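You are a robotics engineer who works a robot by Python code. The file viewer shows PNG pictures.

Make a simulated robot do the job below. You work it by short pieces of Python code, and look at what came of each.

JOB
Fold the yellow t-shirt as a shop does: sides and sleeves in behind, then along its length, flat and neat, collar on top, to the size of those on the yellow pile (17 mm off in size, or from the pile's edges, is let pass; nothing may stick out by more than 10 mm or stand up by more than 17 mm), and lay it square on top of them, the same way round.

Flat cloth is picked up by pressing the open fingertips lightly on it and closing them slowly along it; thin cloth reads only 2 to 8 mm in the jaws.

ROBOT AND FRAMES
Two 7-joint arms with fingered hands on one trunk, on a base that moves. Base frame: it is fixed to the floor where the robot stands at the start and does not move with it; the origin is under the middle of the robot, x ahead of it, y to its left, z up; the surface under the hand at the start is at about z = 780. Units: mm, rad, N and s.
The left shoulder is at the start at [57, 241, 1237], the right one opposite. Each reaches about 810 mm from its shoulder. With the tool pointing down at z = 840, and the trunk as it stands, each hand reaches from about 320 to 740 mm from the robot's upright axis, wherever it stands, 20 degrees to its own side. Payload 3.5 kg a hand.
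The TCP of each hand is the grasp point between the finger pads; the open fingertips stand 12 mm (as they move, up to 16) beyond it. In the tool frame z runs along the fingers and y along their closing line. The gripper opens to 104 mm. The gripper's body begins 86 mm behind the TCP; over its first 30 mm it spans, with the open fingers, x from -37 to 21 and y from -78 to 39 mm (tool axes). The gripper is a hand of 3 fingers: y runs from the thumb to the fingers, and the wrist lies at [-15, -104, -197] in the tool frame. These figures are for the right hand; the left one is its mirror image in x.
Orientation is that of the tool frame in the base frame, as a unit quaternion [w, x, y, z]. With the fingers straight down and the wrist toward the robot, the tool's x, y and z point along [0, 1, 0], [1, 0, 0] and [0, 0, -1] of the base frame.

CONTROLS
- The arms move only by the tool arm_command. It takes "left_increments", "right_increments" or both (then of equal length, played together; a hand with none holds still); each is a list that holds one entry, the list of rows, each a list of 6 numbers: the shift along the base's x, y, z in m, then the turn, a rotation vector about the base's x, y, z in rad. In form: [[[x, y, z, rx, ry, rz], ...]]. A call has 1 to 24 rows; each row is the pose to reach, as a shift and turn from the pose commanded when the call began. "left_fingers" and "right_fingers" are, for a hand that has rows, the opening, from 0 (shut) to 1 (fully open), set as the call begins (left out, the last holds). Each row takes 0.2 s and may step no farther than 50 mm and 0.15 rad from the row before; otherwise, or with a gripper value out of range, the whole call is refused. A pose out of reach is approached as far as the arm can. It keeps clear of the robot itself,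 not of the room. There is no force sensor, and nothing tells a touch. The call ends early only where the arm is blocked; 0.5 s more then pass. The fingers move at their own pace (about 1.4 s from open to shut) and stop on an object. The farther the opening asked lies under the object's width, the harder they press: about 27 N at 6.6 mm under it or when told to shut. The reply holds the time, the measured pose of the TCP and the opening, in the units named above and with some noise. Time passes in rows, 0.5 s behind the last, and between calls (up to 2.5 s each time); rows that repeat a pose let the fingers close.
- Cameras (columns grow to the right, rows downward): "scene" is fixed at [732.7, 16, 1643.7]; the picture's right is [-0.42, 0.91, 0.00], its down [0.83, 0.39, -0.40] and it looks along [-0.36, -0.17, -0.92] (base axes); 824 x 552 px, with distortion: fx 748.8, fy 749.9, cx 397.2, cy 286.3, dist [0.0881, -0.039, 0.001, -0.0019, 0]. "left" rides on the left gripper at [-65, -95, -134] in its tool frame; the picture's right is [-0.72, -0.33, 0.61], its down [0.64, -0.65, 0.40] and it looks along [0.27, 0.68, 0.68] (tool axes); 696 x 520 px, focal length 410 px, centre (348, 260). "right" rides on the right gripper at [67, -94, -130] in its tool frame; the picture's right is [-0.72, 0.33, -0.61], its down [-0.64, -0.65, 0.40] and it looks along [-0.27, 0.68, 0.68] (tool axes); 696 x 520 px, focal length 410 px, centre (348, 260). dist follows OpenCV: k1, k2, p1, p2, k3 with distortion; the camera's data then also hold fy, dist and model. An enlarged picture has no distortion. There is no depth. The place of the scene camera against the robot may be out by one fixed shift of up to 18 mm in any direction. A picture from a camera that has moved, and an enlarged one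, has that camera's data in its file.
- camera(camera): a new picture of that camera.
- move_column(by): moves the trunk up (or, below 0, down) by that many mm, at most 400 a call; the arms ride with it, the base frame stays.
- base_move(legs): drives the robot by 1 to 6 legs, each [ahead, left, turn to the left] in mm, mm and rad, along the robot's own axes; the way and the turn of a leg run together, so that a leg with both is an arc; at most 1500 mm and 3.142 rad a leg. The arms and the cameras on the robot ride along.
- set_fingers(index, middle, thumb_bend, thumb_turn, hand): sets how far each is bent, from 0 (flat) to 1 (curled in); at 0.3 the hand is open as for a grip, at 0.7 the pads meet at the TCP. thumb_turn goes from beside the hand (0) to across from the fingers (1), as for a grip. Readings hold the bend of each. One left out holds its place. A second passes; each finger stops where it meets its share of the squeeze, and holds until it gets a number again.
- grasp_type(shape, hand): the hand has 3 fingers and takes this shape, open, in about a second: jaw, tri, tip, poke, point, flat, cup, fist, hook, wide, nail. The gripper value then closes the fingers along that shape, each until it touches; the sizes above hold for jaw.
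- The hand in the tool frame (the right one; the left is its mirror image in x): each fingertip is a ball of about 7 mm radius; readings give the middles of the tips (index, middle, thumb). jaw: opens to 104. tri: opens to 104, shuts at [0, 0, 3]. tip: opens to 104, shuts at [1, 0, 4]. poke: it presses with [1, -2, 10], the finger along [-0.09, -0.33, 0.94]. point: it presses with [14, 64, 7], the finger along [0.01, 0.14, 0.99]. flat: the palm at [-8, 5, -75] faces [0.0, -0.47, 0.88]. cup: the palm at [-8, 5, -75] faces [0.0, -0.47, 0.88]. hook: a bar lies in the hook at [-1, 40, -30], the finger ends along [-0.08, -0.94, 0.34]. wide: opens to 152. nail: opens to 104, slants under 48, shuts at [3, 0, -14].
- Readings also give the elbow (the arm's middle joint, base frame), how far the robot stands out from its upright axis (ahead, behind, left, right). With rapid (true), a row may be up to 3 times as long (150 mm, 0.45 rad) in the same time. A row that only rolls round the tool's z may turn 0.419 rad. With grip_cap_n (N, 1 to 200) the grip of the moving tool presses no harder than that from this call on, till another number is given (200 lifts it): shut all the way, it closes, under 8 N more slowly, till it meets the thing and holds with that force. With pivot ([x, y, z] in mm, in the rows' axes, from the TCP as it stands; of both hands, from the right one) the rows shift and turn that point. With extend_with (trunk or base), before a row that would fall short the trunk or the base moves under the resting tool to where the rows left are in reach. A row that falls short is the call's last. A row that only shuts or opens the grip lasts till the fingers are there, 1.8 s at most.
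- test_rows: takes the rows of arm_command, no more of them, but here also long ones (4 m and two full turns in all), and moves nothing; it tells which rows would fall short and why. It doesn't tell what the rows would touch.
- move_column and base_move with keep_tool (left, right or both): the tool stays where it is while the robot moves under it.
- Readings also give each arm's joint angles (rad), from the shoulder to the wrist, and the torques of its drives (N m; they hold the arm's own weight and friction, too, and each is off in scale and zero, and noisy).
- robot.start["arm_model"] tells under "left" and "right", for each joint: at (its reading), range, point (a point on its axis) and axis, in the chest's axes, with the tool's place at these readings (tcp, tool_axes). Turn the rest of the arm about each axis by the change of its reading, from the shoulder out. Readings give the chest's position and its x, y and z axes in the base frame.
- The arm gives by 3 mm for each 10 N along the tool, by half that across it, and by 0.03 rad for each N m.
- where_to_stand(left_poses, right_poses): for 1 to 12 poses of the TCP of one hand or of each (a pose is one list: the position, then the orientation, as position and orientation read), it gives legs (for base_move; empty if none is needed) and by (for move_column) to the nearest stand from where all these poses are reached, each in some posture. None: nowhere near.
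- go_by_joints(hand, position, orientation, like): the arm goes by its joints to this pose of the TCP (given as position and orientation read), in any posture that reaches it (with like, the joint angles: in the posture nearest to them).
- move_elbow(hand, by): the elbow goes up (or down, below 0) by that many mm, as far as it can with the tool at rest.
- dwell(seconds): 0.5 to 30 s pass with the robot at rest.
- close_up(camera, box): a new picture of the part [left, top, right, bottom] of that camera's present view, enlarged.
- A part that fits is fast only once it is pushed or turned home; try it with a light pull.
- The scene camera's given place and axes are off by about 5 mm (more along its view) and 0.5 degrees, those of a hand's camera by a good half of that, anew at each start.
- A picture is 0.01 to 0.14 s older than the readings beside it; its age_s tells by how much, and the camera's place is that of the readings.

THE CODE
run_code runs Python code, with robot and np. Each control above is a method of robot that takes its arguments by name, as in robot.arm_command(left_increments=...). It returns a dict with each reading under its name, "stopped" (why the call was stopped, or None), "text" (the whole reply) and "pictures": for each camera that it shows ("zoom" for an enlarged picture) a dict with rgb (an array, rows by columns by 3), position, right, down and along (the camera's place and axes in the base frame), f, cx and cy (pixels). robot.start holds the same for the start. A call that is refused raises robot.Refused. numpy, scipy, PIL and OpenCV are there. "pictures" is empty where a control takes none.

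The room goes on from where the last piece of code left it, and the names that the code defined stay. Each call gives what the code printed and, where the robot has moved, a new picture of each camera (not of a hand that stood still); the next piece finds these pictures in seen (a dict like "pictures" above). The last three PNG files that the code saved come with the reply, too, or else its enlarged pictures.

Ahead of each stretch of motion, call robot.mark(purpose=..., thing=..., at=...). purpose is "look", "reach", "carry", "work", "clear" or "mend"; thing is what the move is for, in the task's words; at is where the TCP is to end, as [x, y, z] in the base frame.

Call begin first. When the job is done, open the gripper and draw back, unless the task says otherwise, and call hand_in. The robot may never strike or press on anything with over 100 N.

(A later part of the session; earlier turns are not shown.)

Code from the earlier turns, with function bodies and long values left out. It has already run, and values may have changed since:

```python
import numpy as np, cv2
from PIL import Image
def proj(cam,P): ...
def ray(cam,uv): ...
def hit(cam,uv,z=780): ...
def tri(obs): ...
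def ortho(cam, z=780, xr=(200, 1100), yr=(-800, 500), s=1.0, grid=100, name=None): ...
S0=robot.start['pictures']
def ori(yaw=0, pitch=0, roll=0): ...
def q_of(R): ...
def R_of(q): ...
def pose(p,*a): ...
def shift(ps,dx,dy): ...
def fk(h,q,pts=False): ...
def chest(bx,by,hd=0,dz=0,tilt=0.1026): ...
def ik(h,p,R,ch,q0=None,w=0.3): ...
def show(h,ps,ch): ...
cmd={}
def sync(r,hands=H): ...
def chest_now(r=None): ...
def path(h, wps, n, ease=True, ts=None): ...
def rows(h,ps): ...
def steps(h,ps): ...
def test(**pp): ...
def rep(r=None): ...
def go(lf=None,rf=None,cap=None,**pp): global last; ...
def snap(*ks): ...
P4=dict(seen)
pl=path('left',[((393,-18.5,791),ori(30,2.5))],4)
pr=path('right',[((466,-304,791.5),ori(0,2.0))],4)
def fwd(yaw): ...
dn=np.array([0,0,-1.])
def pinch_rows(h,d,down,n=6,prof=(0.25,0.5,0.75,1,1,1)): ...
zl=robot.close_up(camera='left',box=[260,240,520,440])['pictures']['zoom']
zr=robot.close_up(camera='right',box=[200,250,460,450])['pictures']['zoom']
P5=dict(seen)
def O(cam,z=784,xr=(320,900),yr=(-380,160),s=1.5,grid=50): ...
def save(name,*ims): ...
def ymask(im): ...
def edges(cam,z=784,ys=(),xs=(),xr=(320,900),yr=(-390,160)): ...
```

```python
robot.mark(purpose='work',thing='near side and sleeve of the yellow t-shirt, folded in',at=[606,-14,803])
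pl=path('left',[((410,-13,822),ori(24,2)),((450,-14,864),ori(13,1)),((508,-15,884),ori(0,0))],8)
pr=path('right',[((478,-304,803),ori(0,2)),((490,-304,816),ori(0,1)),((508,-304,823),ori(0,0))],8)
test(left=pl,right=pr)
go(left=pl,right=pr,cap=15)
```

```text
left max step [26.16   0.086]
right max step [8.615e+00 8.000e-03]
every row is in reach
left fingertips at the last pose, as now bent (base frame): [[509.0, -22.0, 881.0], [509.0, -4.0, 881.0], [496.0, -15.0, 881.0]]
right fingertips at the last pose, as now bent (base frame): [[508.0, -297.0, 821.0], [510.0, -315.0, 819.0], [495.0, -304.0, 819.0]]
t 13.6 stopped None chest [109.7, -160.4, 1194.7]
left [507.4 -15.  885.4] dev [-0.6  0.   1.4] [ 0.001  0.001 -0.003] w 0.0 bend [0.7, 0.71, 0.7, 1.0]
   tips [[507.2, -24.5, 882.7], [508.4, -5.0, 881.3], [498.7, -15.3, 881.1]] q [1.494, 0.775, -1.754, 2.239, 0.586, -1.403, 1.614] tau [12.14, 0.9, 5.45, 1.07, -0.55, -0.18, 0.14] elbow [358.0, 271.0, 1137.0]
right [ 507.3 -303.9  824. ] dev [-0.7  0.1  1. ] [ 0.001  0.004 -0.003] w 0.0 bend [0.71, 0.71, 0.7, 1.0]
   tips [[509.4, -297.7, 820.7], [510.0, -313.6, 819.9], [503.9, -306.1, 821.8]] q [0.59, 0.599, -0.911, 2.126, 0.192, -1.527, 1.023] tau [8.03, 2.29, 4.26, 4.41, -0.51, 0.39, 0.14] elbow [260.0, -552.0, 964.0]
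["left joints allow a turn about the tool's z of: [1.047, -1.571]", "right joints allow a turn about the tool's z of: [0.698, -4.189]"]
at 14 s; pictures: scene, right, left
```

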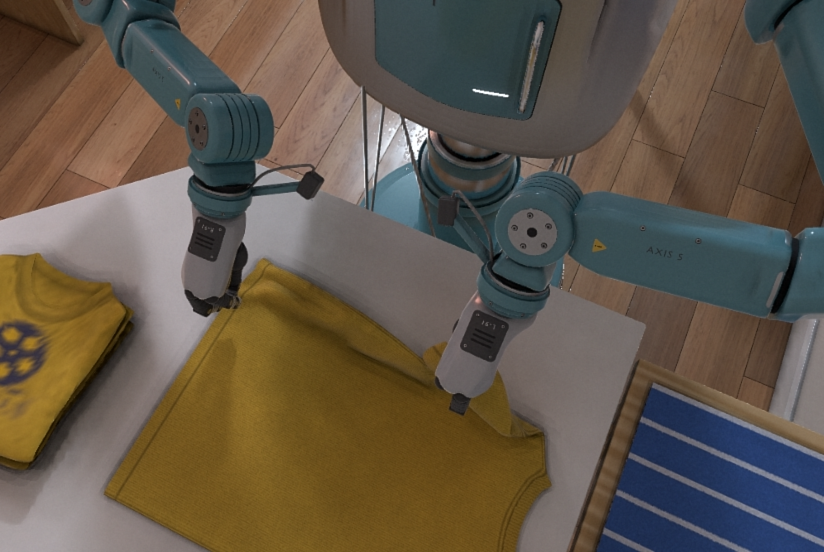

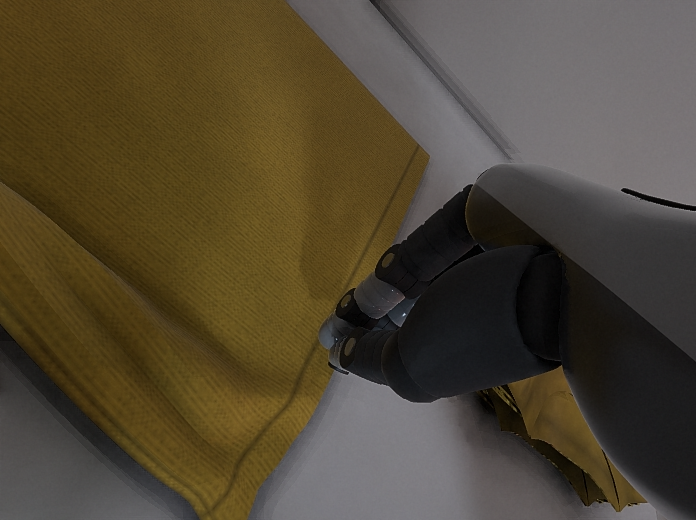

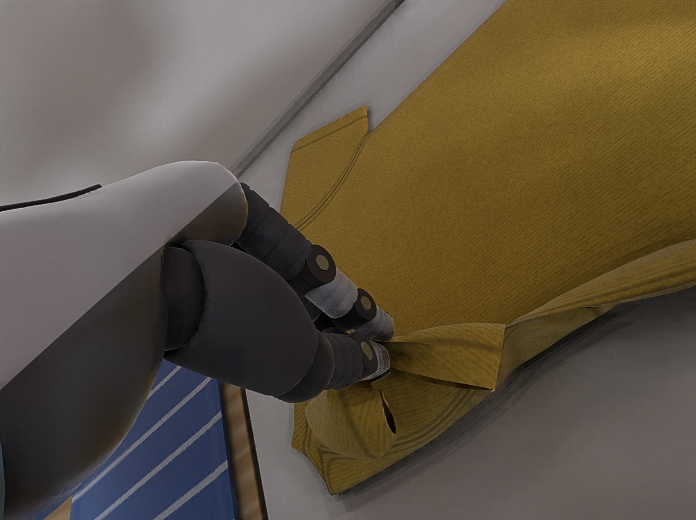

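```python
P6=dict(seen)
zs=robot.close_up(camera='scene',box=[190,220,440,400])['pictures']['zoom']
zr=robot.close_up(camera='right',box=[0,200,420,520])['pictures']['zoom']
zl=robot.close_up(camera='left',box=[270,220,696,520])['pictures']['zoom']
Image.fromarray(zs['rgb']).save('a.png'); save('b.png',zl['rgb'],zr['rgb'])
save('c.png',O(P6['scene'],xr=(380,640),yr=(-360,-60),s=2.8,grid=20),O(P6['right'],xr=(380,640),yr=(-360,-60),s=2.8,grid=20))
```

```text
at 15 s; pictures: a.png, b.png, c.png
```

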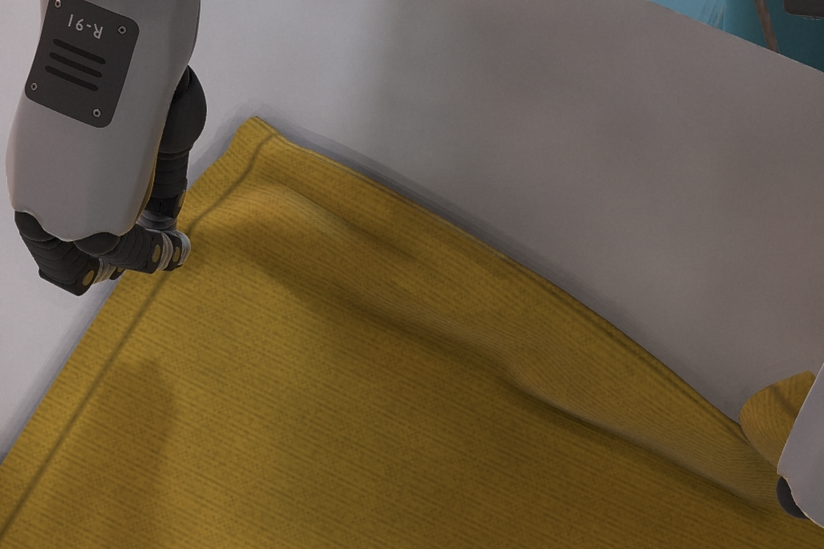

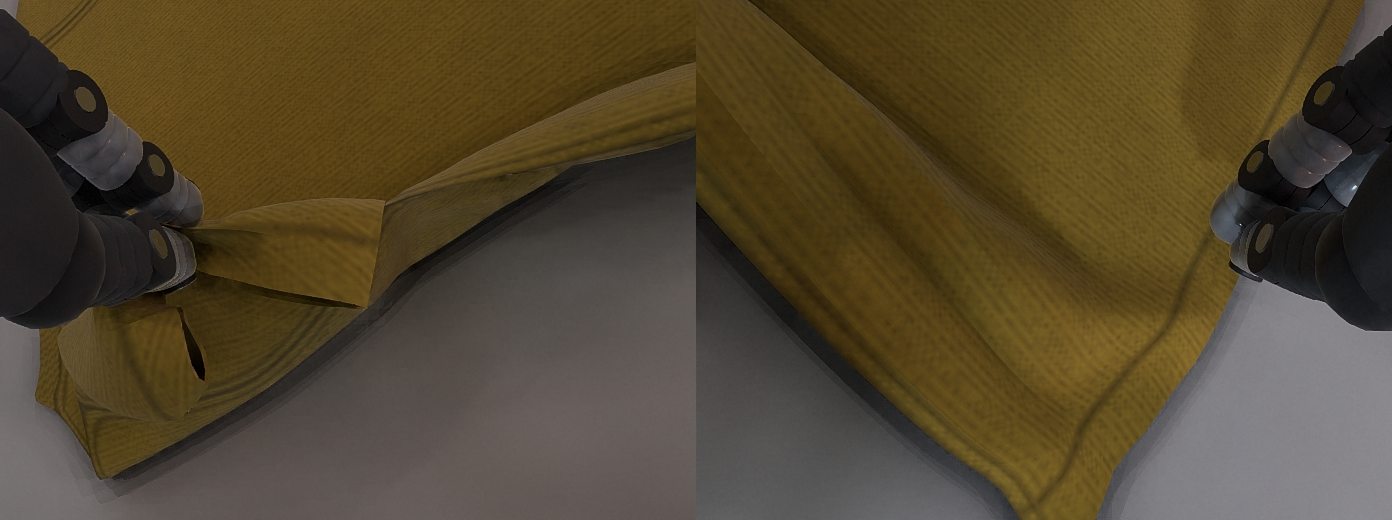

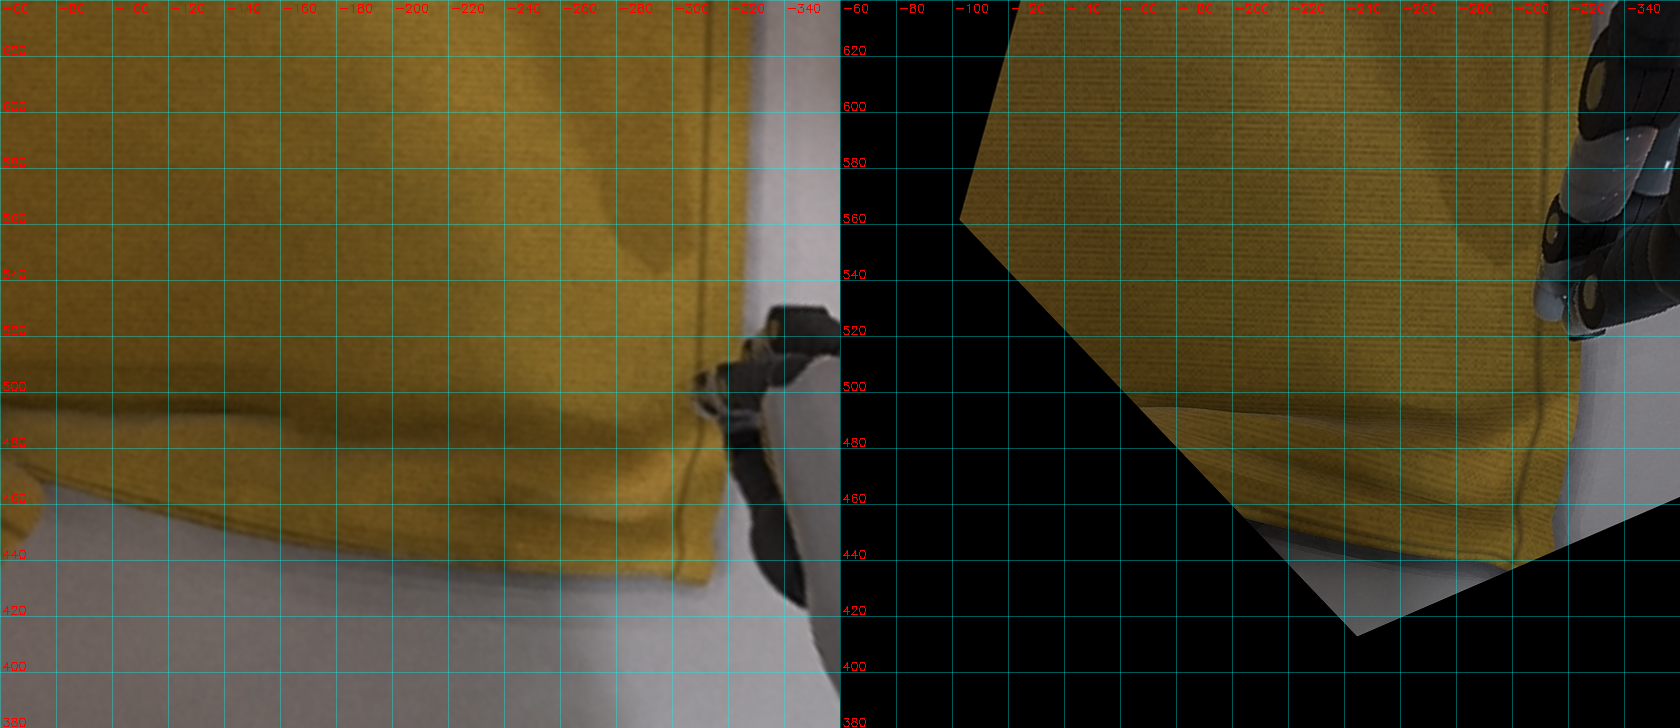

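```python
def near_edge(cam,z,y,xr=(400,520)):
    xs=np.arange(xr[0],xr[1],0.25); uv=proj(cam,np.stack([xs,np.full_like(xs,y),np.full_like(xs,z)],-1)).astype(np.float32)
    im=cv2.remap(np.ascontiguousarray(cam['rgb']),uv[None,:,0],uv[None,:,1],cv2.INTER_LINEAR)
    m=ymask(im)[0]; i=np.where(np.convolve(m,np.ones(6),'same')>=6)[0]
    return xs[i[0]-3] if len(i) else np.nan
for y in (-300,-290,-280,-270,-260,-250,-240,-220,-200):
    zs_=np.arange(780,830,1.); d=np.array([near_edge(zs,z,y)-near_edge(zr,z,y) for z in zs_])
    k=np.nanargmin(abs(d)); print(y,'z',zs_[k],'x',near_edge(zs,zs_[k],y),d[k])
print('flat check',near_edge(S0['scene'],783,-280),near_edge(P4['right'],783,-280))
```

```text
-300 z 796.0 x 437.0 0.0
-290 z 789.0 x 438.25 0.0
-280 z 792.0 x 438.75 0.0
-270 z 793.0 x 439.75 0.25
-260 z 796.0 x 440.5 0.0
-250 z 799.0 x 441.5 0.0
-240 z 802.0 x 443.25 0.25
-220 z 806.0 x 447.0 0.0
-200 z 829.0 x 456.5 -1.75
flat check 439.25 439.0
at 15 s; pictures: none, as the robot has not moved
```

```python
robot.mark(purpose='mend',thing='near hem corner of the yellow t-shirt, gripped anew',at=[464,-278,793])
pr=path('right',[((468,-290,832),ori(0,8)),((446,-279,815),ori(0,14)),((445,-278,797),ori(0,15))],8)
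test(right=pr)
go(right=pr,rf=0.38)
zs=robot.close_up(camera='scene',box=[190,220,440,400])['pictures']['zoom']
zr=robot.close_up(camera='right',box=[170,250,460,470])['pictures']['zoom']
Image.fromarray(zs['rgb']).save('a.png'); save('b.png',zr['rgb'])
```

```text
right max step [16.554  0.052]
every row is in reach
right fingertips at the last pose, as now bent (base frame): [[446.0, -271.0, 795.0], [448.0, -289.0, 795.0], [443.0, -280.0, 795.0]]
t 16.6 stopped None chest [109.4, -160.2, 1194.1]
left [507.1 -14.7 885.8] dev [-0.9  0.3  1.8] [ 0.003 -0.     0.   ] w 0.0 bend [0.7, 0.71, 0.7, 1.0]
   tips [[506.9, -24.2, 883.1], [508.1, -4.7, 881.7], [498.4, -15.0, 881.5]] q [1.496, 0.775, -1.754, 2.241, 0.588, -1.405, 1.616] tau [11.42, 0.07, 5.29, 0.6, -0.64, -0.07, 0.16] elbow [358.0, 271.0, 1137.0]
right [ 443.9 -278.2  799.2] dev [-1.1 -0.2  2.2] [ 0.     0.001 -0.003] w 38.1 bend [0.55, 0.55, 0.55, 1.0]
   tips [[470.3, -272.2, 801.7], [470.8, -289.2, 802.2], [418.6, -278.2, 788.8]] q [0.356, 0.623, -1.141, 2.258, -0.405, -1.449, 1.25] tau [4.09, 2.37, 2.46, 4.07, -0.58, 0.23, 0.13] elbow [198.0, -555.0, 940.0]
["right joints allow a turn about the tool's z of: [1.222, -5.585]"]
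at 17 s; pictures: scene, right, a.png, b.png
```

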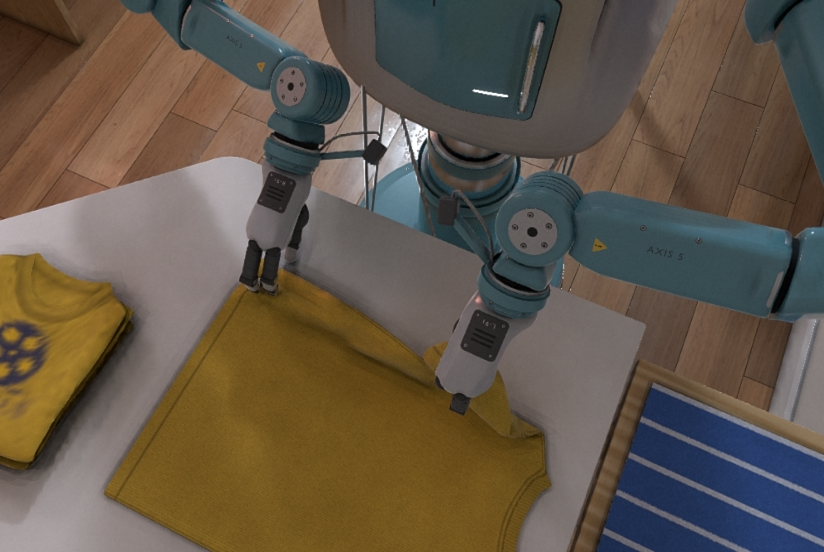

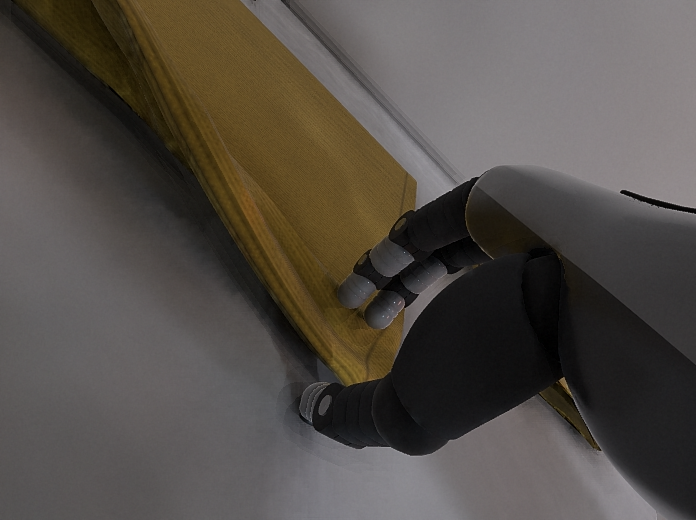

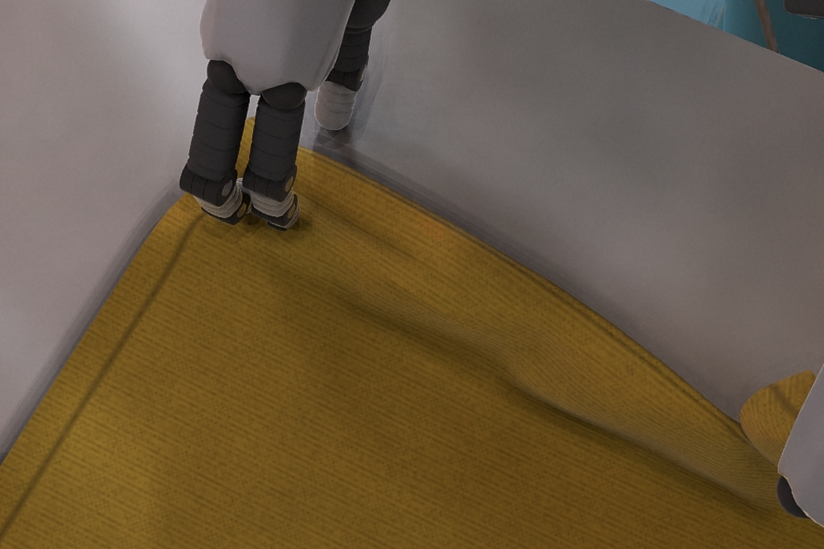

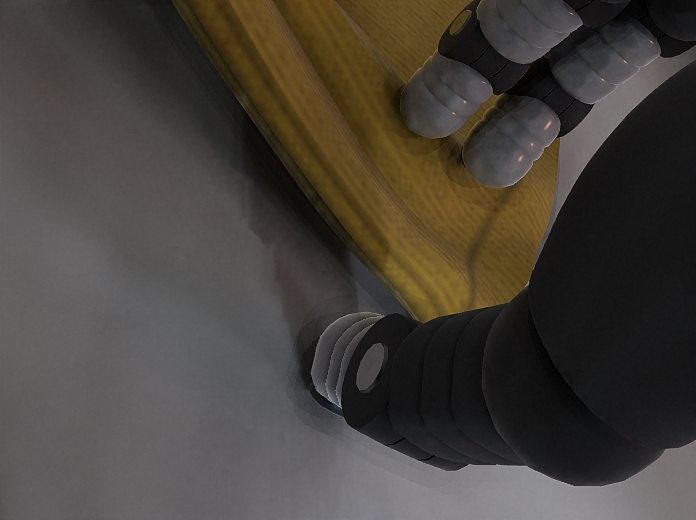

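```python
p,R=cmd['right']
pr=[(p+np.array(d),R) for d in ((9,0,-2),(16,0,-3),(20,0,-3.5),(21,0,-3.5),(21,0,-3))]
go(right=pr,rf=0,cap=7)
zs=robot.close_up(camera='scene',box=[190,220,440,400])['pictures']['zoom']
zr=robot.close_up(camera='right',box=[170,250,460,470])['pictures']['zoom']
Image.fromarray(zs['rgb']).save('a.png'); save('b.png',zr['rgb'])
```

```text
t 18.0 stopped None chest [109.7, -160.3, 1194.0]
left [507.3 -14.9 885.6] dev [-0.7  0.1  1.6] [ 0.003 -0.     0.   ] w 0.0 bend [0.7, 0.71, 0.7, 1.0]
   tips [[507.1, -24.4, 882.9], [508.3, -4.9, 881.5], [498.6, -15.2, 881.3]] q [1.496, 0.775, -1.754, 2.241, 0.588, -1.405, 1.616] tau [11.87, 1.0, 5.3, 0.7, -0.59, -0.11, 0.18] elbow [358.0, 271.0, 1136.0]
right [ 464.9 -277.5  795.5] dev [-1.1  0.5  1.5] [ 0.002  0.002 -0.003] w 6.8 bend [0.71, 0.69, 0.64, 1.0]
   tips [[470.2, -272.2, 792.5], [473.3, -288.1, 793.8], [452.5, -277.2, 789.0]] q [0.391, 0.606, -1.114, 2.199, -0.358, -1.408, 1.237] tau [4.64, 2.05, 2.69, 3.86, -0.59, 0.28, 0.14] elbow [208.0, -551.0, 940.0]
["right joints allow a turn about the tool's z of: [1.222, -5.411]"]
at 18 s; pictures: scene, right, a.png, b.png
```

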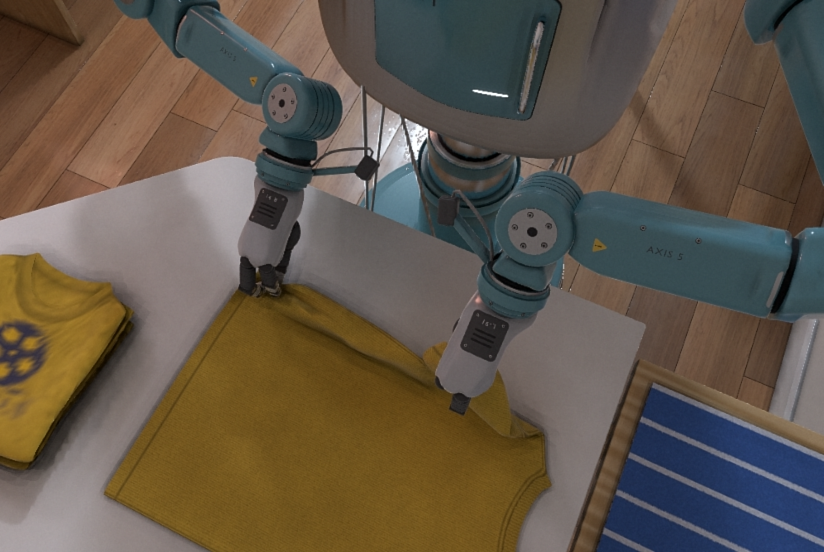

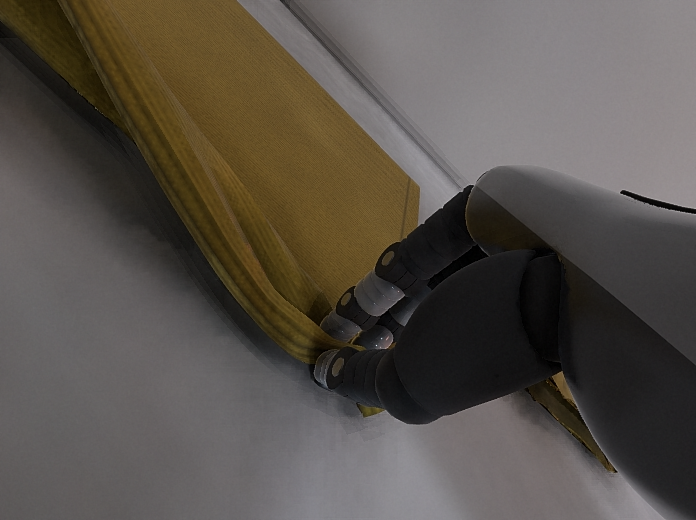

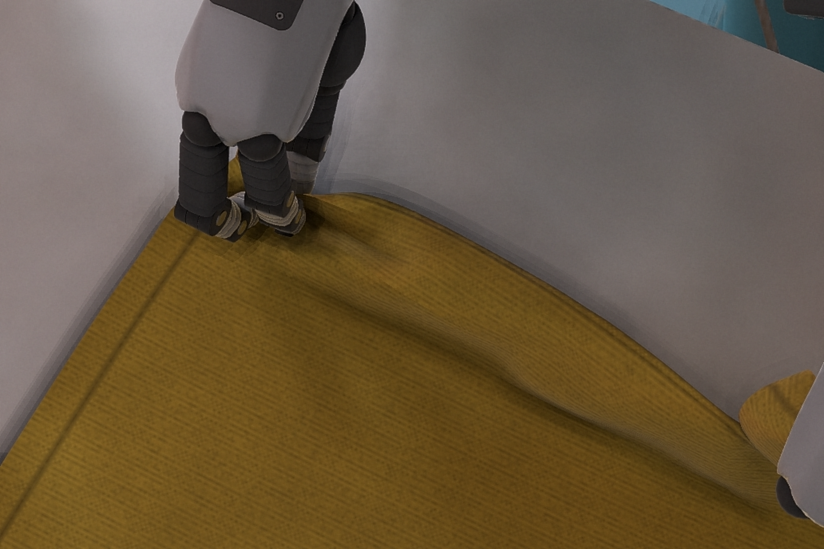

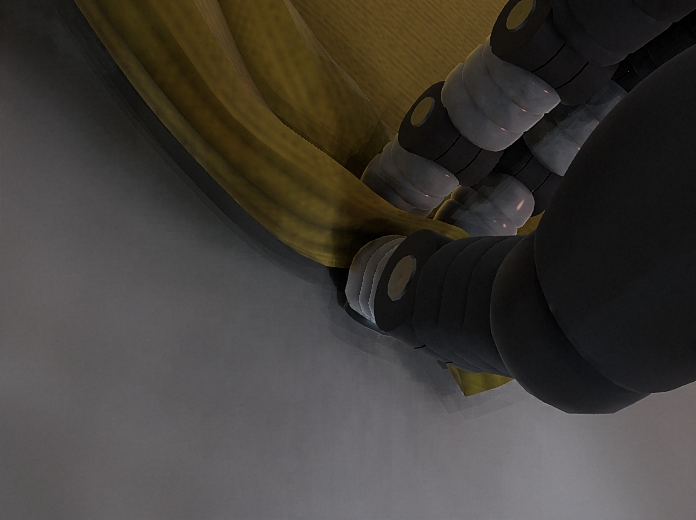

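```python
robot.mark(purpose='work',thing='near side and sleeve of the yellow t-shirt, folded in',at=[606,-14,803])
pr=path('right',[((469,-279,808),ori(0,13)),((484,-281,823),ori(0,7)),((508,-282,830),ori(0,0))],6)
go(right=pr)
zs=robot.close_up(camera='scene',box=[170,220,470,420])['pictures']['zoom']
zr=robot.close_up(camera='right',box=[150,250,500,520])['pictures']['zoom']
Image.fromarray(zs['rgb']).save('a.png'); save('b.png',zr['rgb'])
```

```text
t 20.0 stopped None chest [109.9, -160.2, 1194.2]
left [507.4 -14.8 885.6] dev [-0.6  0.2  1.6] [ 0.003 -0.     0.   ] w 0.0 bend [0.7, 0.71, 0.7, 1.0]
   tips [[507.2, -24.3, 882.9], [508.4, -4.8, 881.5], [498.7, -15.1, 881.3]] q [1.496, 0.775, -1.754, 2.241, 0.586, -1.405, 1.616] tau [11.62, 0.56, 5.18, 0.62, -0.57, -0.06, 0.16] elbow [358.0, 271.0, 1137.0]
right [ 507.7 -282.1  830.5] dev [-0.3 -0.1  0.5] [-0.006 -0.    -0.003] w 0.0 bend [0.7, 0.71, 0.7, 1.0]
   tips [[509.5, -275.8, 826.8], [508.6, -293.3, 826.6], [497.5, -282.6, 826.2]] q [0.623, 0.529, -0.941, 2.114, 0.162, -1.59, 1.03] tau [9.12, 0.74, 4.26, 4.07, -0.45, 0.36, 0.08] elbow [271.0, -533.0, 959.0]
["right joints allow a turn about the tool's z of: [0.873, -4.189]"]
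at 20 s; pictures: scene, right, a.png, b.png
```

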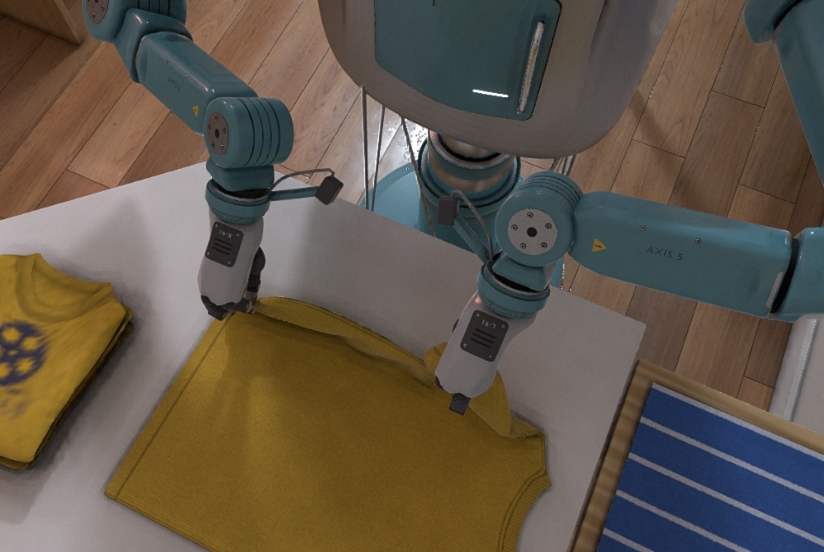

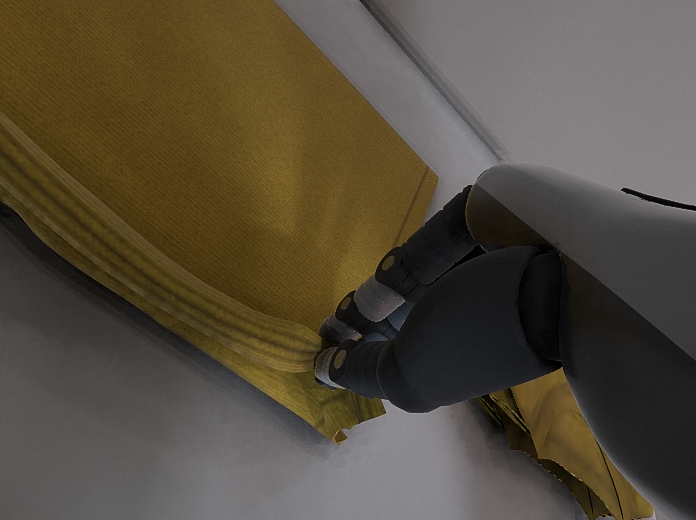

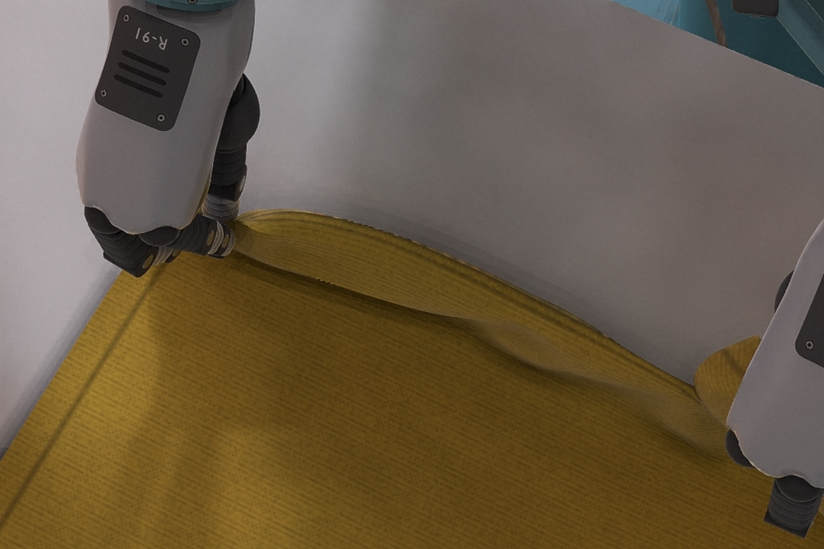

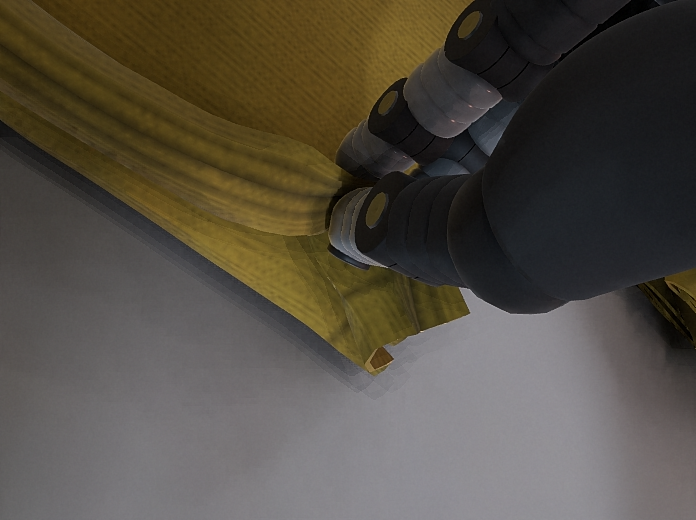

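```python
pl=path('left',[((560,-15,862),ori(-13,-3)),((592,-14,828),ori(-24,-6)),((604,-13,808),ori(-28,-6))],8)
pr=path('right',[((526,-282,823),ori(0,-3)),((539,-282,812),ori(0,-6)),((545,-282,805),ori(0,-6))],8)
test(left=pl,right=pr)
go(left=pl,right=pr)
save('a.png',O(seen['scene'],z=788,s=2,grid=20,xr=(420,800))) if False else None
P7=snap()
save('a.png',O(P7['scene'],z=788,s=2.2,grid=20,xr=(420,800)))
```

```text
left max step [20.604  0.087]
right max step [7.429 0.023]
every row is in reach
left fingertips at the last pose, as now bent (base frame): [[599.0, -20.0, 806.0], [608.0, -4.0, 805.0], [595.0, -8.0, 806.0]]
right fingertips at the last pose, as now bent (base frame): [[546.0, -276.0, 801.0], [545.0, -293.0, 802.0], [533.0, -282.0, 803.0]]
t 22.4 stopped None chest [109.6, -160.3, 1194.8]
left [603.6 -12.9 809.3] dev [-0.4  0.1  1.3] [-0.002  0.001  0.004] w 0.0 bend [0.7, 0.71, 0.7, 1.0]
   tips [[598.7, -21.1, 806.7], [608.8, -4.3, 805.1], [596.3, -8.0, 806.5]] q [1.487, 0.651, -1.841, 1.599, 0.974, -0.737, 0.763] tau [13.62, 0.99, 5.89, 0.27, -0.29, 0.16, 0.2] elbow [378.0, 241.0, 1128.0]
right [ 544.8 -281.9  805.8] dev [-0.2  0.1  0.8] [-0.003 -0.    -0.001] w 0.0 bend [0.7, 0.71, 0.7, 1.0]
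   tips [[546.2, -275.6, 801.9], [545.3, -293.1, 801.8], [534.2, -282.4, 802.6]] q [0.695, 0.459, -0.908, 1.868, 0.288, -1.513, 0.937] tau [9.82, 0.5, 4.2, 4.56, -0.47, 0.28, 0.15] elbow [293.0, -514.0, 963.0]
["left joints allow a turn about the tool's z of: [0.175, -2.269]", "right joints allow a turn about the tool's z of: [0.873, -2.793]"]
at 22 s; pictures: scene, right, left, a.png
```

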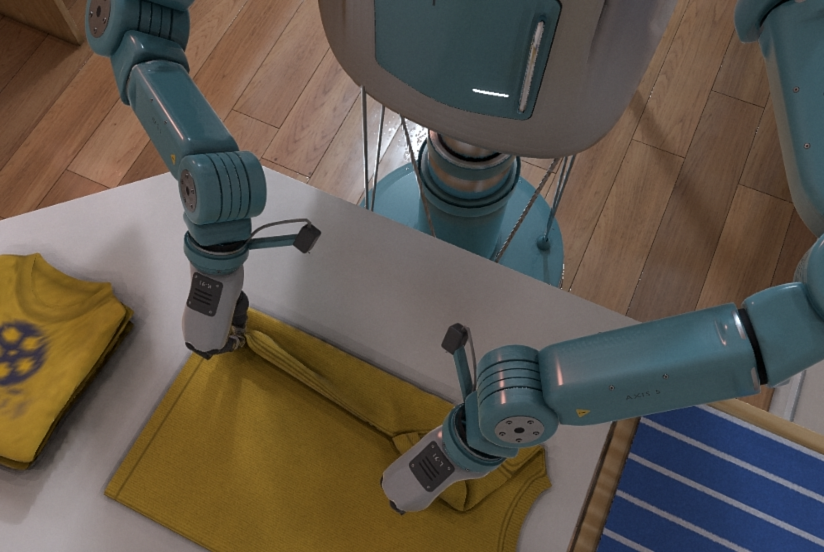

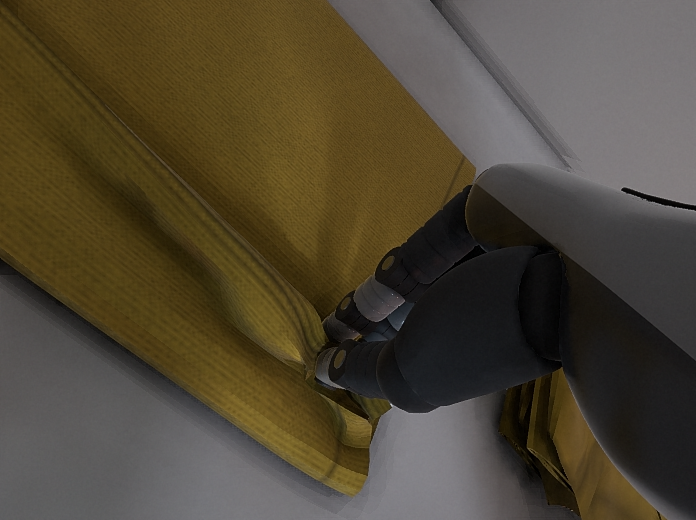

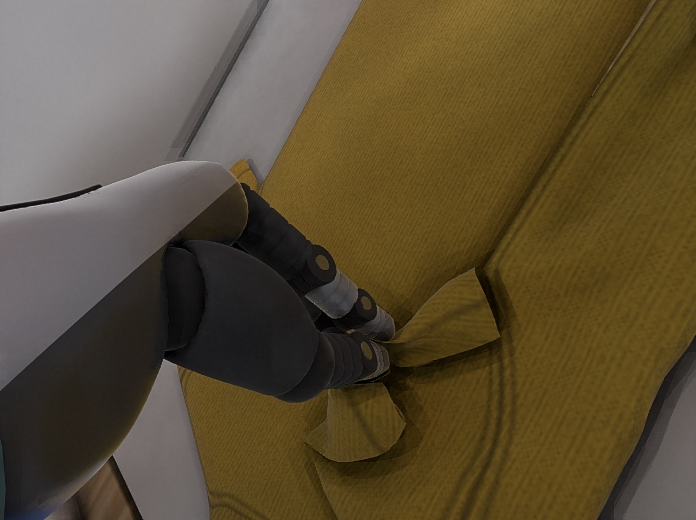

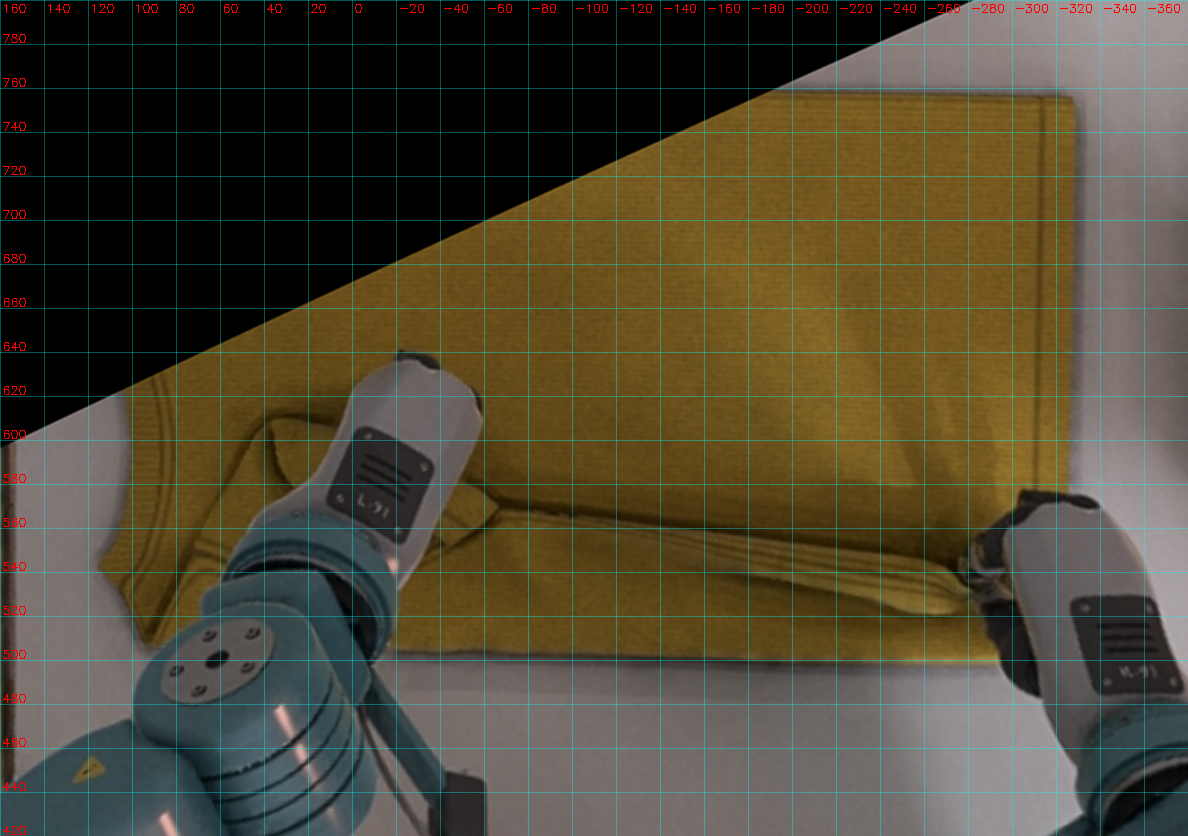

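```python
robot.mark(purpose='clear',thing='near side of the yellow t-shirt',at=[626,-24,806])
pl=path('left',[(cmd['left'][0]+fwd(-28)*26+np.array([0,0,-2]),ori(-28,4))],4,ease=False)
pr=path('right',[(cmd['right'][0]+fwd(0)*26+np.array([0,0,0]),ori(0,4))],4,ease=False)
go(left=pl,right=pr,lf=0.45,rf=0.45)
P8=snap()
save('a.png',O(P8['scene'],z=788,s=2.2,grid=20,xr=(420,800)))
```

```text
t 23.7 stopped None chest [109.7, -160.2, 1194.1]
left [626.  -25.1 807.8] dev [-1.   0.1  1.8] [-0.007  0.003 -0.002] w 46.6 bend [0.52, 0.52, 0.51, 1.0]
   tips [[650.1, -44.9, 806.0], [659.1, -31.0, 805.9], [598.8, -11.4, 802.7]] q [1.396, 0.67, -1.773, 1.595, 0.723, -0.62, 0.892] tau [13.3, 1.25, 5.99, 0.72, -0.33, 0.32, 0.22] elbow [369.0, 246.0, 1108.0]
right [ 570.  -282.2  806.1] dev [-1.  -0.2  1.1] [ 0.     0.008 -0.001] w 46.6 bend [0.52, 0.52, 0.52, 1.0]
   tips [[601.5, -275.6, 804.4], [599.7, -293.1, 803.7], [537.6, -282.9, 801.4]] q [0.679, 0.482, -0.948, 1.866, 0.134, -1.377, 0.997] tau [9.64, 1.4, 4.54, 4.51, -0.5, 0.42, 0.13] elbow [287.0, -520.0, 962.0]
["left joints allow a turn about the tool's z of: [0.175, -2.443]", "right joints allow a turn about the tool's z of: [1.396, -3.665]"]
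at 24 s; pictures: scene, right, left, a.png
```

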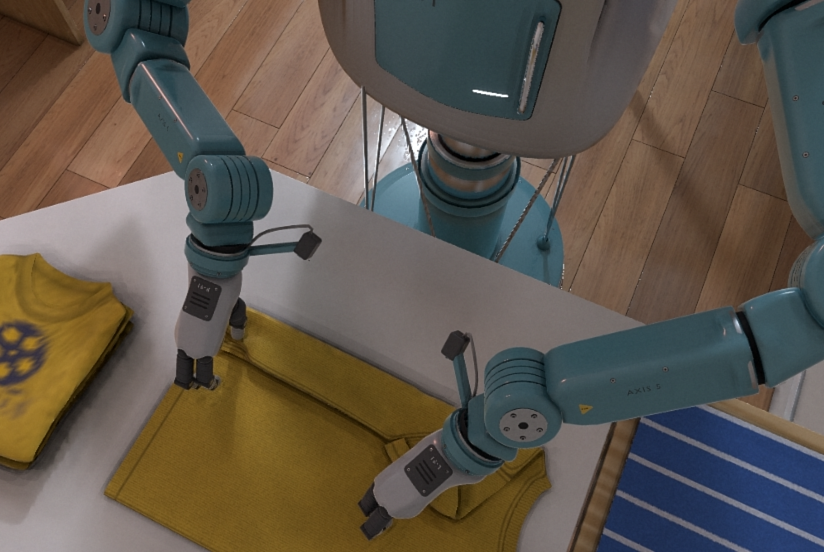

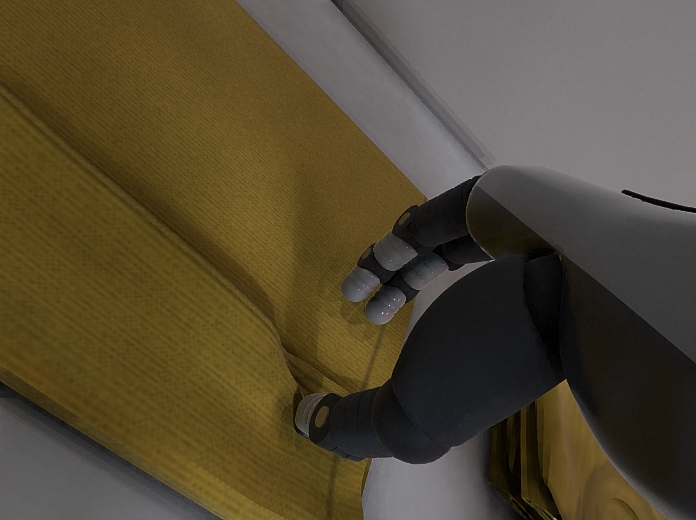

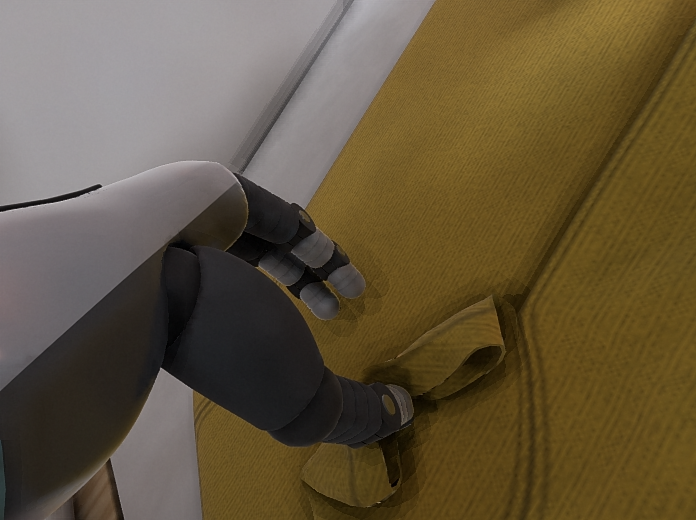

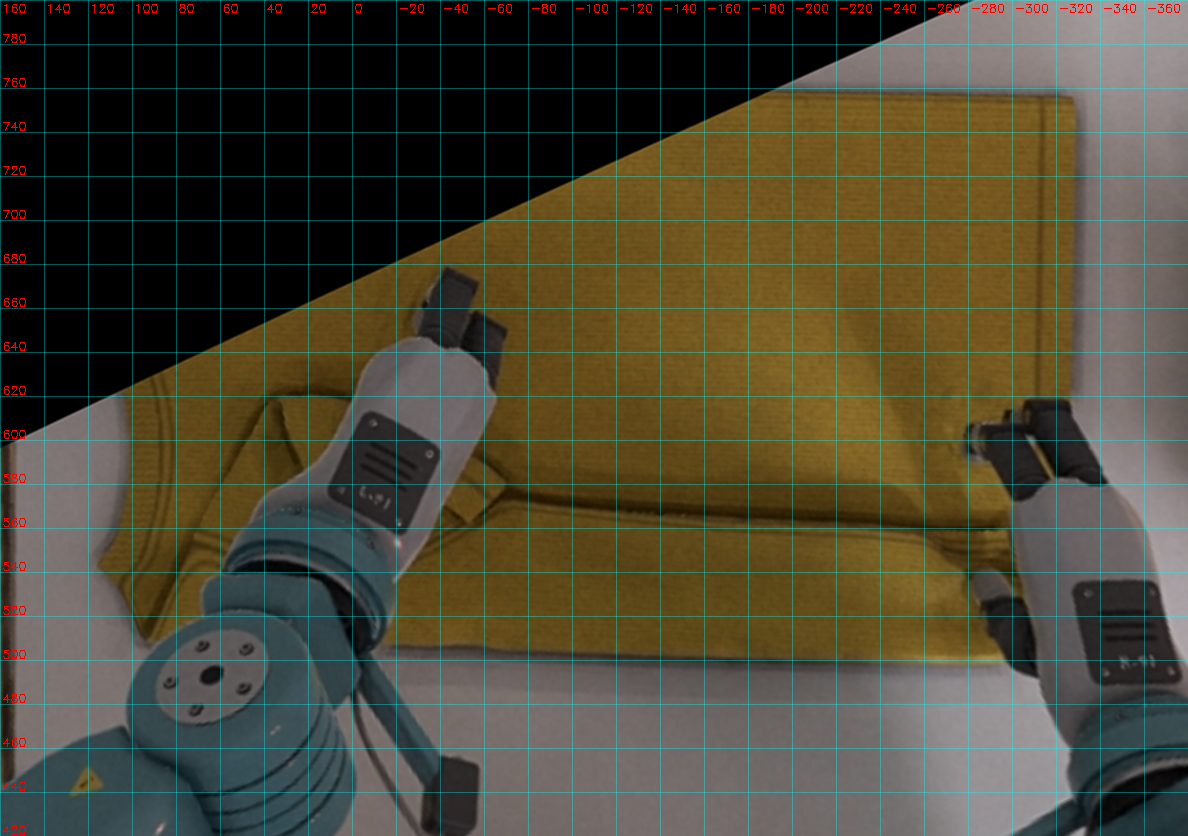

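```python
zl=robot.close_up(camera='left',box=[270,270,560,520])['pictures']['zoom']
zr=robot.close_up(camera='right',box=[200,280,460,520])['pictures']['zoom']
save('b.png',zl['rgb'],zr['rgb'])
save('a.png',O(P8['left'],z=795,s=3.5,grid=20,xr=(500,700),yr=(-120,100)),O(P8['scene'],z=795,s=3.5,grid=20,xr=(500,700),yr=(-120,100)))
```

```text
at 24 s; pictures: b.png, a.png
```

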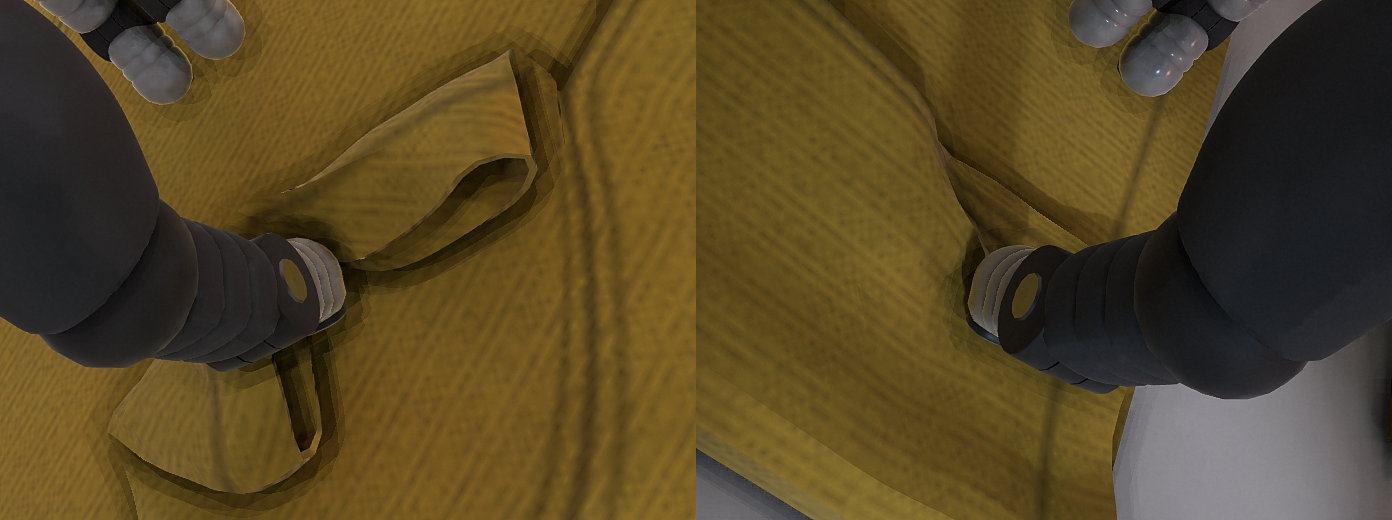

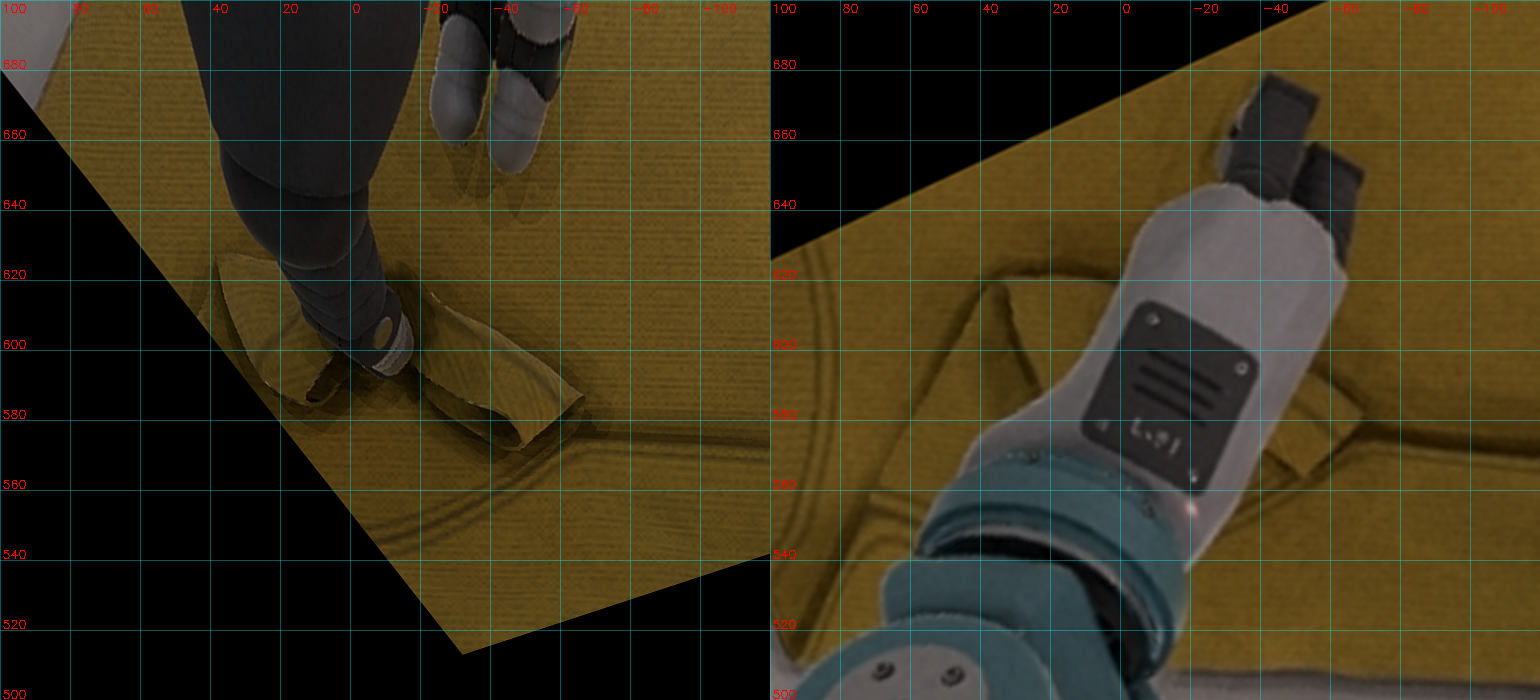

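```python
robot.mark(purpose='work',thing='near sleeve and side edge of the yellow t-shirt, stroked flat',at=[690,-45,860])
p,R=cmd['left']; f=fwd(-22)
pl=[(p+f*a+np.array([0,0,b]),ori(-28,c)) for a,b,c in ((7,0,4),(16,-1,4),(26,-2,4),(36,-3,4),(46,-3,4),(56,-1,4),(64,10,3),(69,30,2),(71,52,1),(72,64,0))]
p,R=cmd['right']; f=fwd(0)
pr=[(p+f*a+np.array([0,0,b]),ori(0,c)) for a,b,c in ((4,0,4),(9,0,4),(15,0,4),(22,0,4),(29,1,4),(36,5,4),(43,16,3),(49,34,2),(53,52,1),(55,64,0))]
test(left=pl,right=pr)
go(left=pl,right=pr)
P9=snap()
save('a.png',O(P9['scene'],z=788,s=2.2,grid=20,xr=(420,800)))
```

```text
left max step [2.2091e+01 1.7000e-02]
right max step [1.8974e+01 1.7000e-02]
every row is in reach
left fingertips at the last pose, as now bent (base frame): [[717.0, -71.0, 867.0], [726.0, -57.0, 867.0], [666.0, -37.0, 868.0]]
right fingertips at the last pose, as now bent (base frame): [[656.0, -276.0, 866.0], [655.0, -293.0, 866.0], [593.0, -283.0, 867.0]]
t 26.4 stopped None chest [109.7, -160.3, 1194.6]
left [693.3 -52.8 871.1] dev [-0.4 -0.6  1.1] [-0.004  0.002 -0.003] w 46.0 bend [0.52, 0.52, 0.54, 1.0]
   tips [[717.2, -72.5, 867.1], [725.0, -57.6, 867.2], [665.9, -38.9, 868.1]] q [1.602, 0.456, -1.824, 1.279, 1.232, -0.665, 0.548] tau [16.45, 0.73, 6.03, -0.79, -0.24, 0.26, 0.23] elbow [410.0, 188.0, 1155.0]
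right [ 624.9 -281.8  869.8] dev [-1.1  0.2  0.8] [0.003 0.    0.   ] w 46.6 bend [0.52, 0.52, 0.52, 1.0]
   tips [[656.2, -275.2, 866.1], [654.4, -292.7, 865.6], [592.3, -282.5, 867.1]] q [0.887, 0.396, -0.86, 1.716, 0.339, -1.48, 0.852] tau [12.09, 0.84, 4.85, 4.26, -0.43, 0.41, 0.15] elbow [338.0, -497.0, 995.0]
["left joints allow a turn about the tool's z of: [0.175, -1.745]", "right joints allow a turn about the tool's z of: [1.047, -2.094]"]
at 26 s; pictures: scene, right, left, a.png
```

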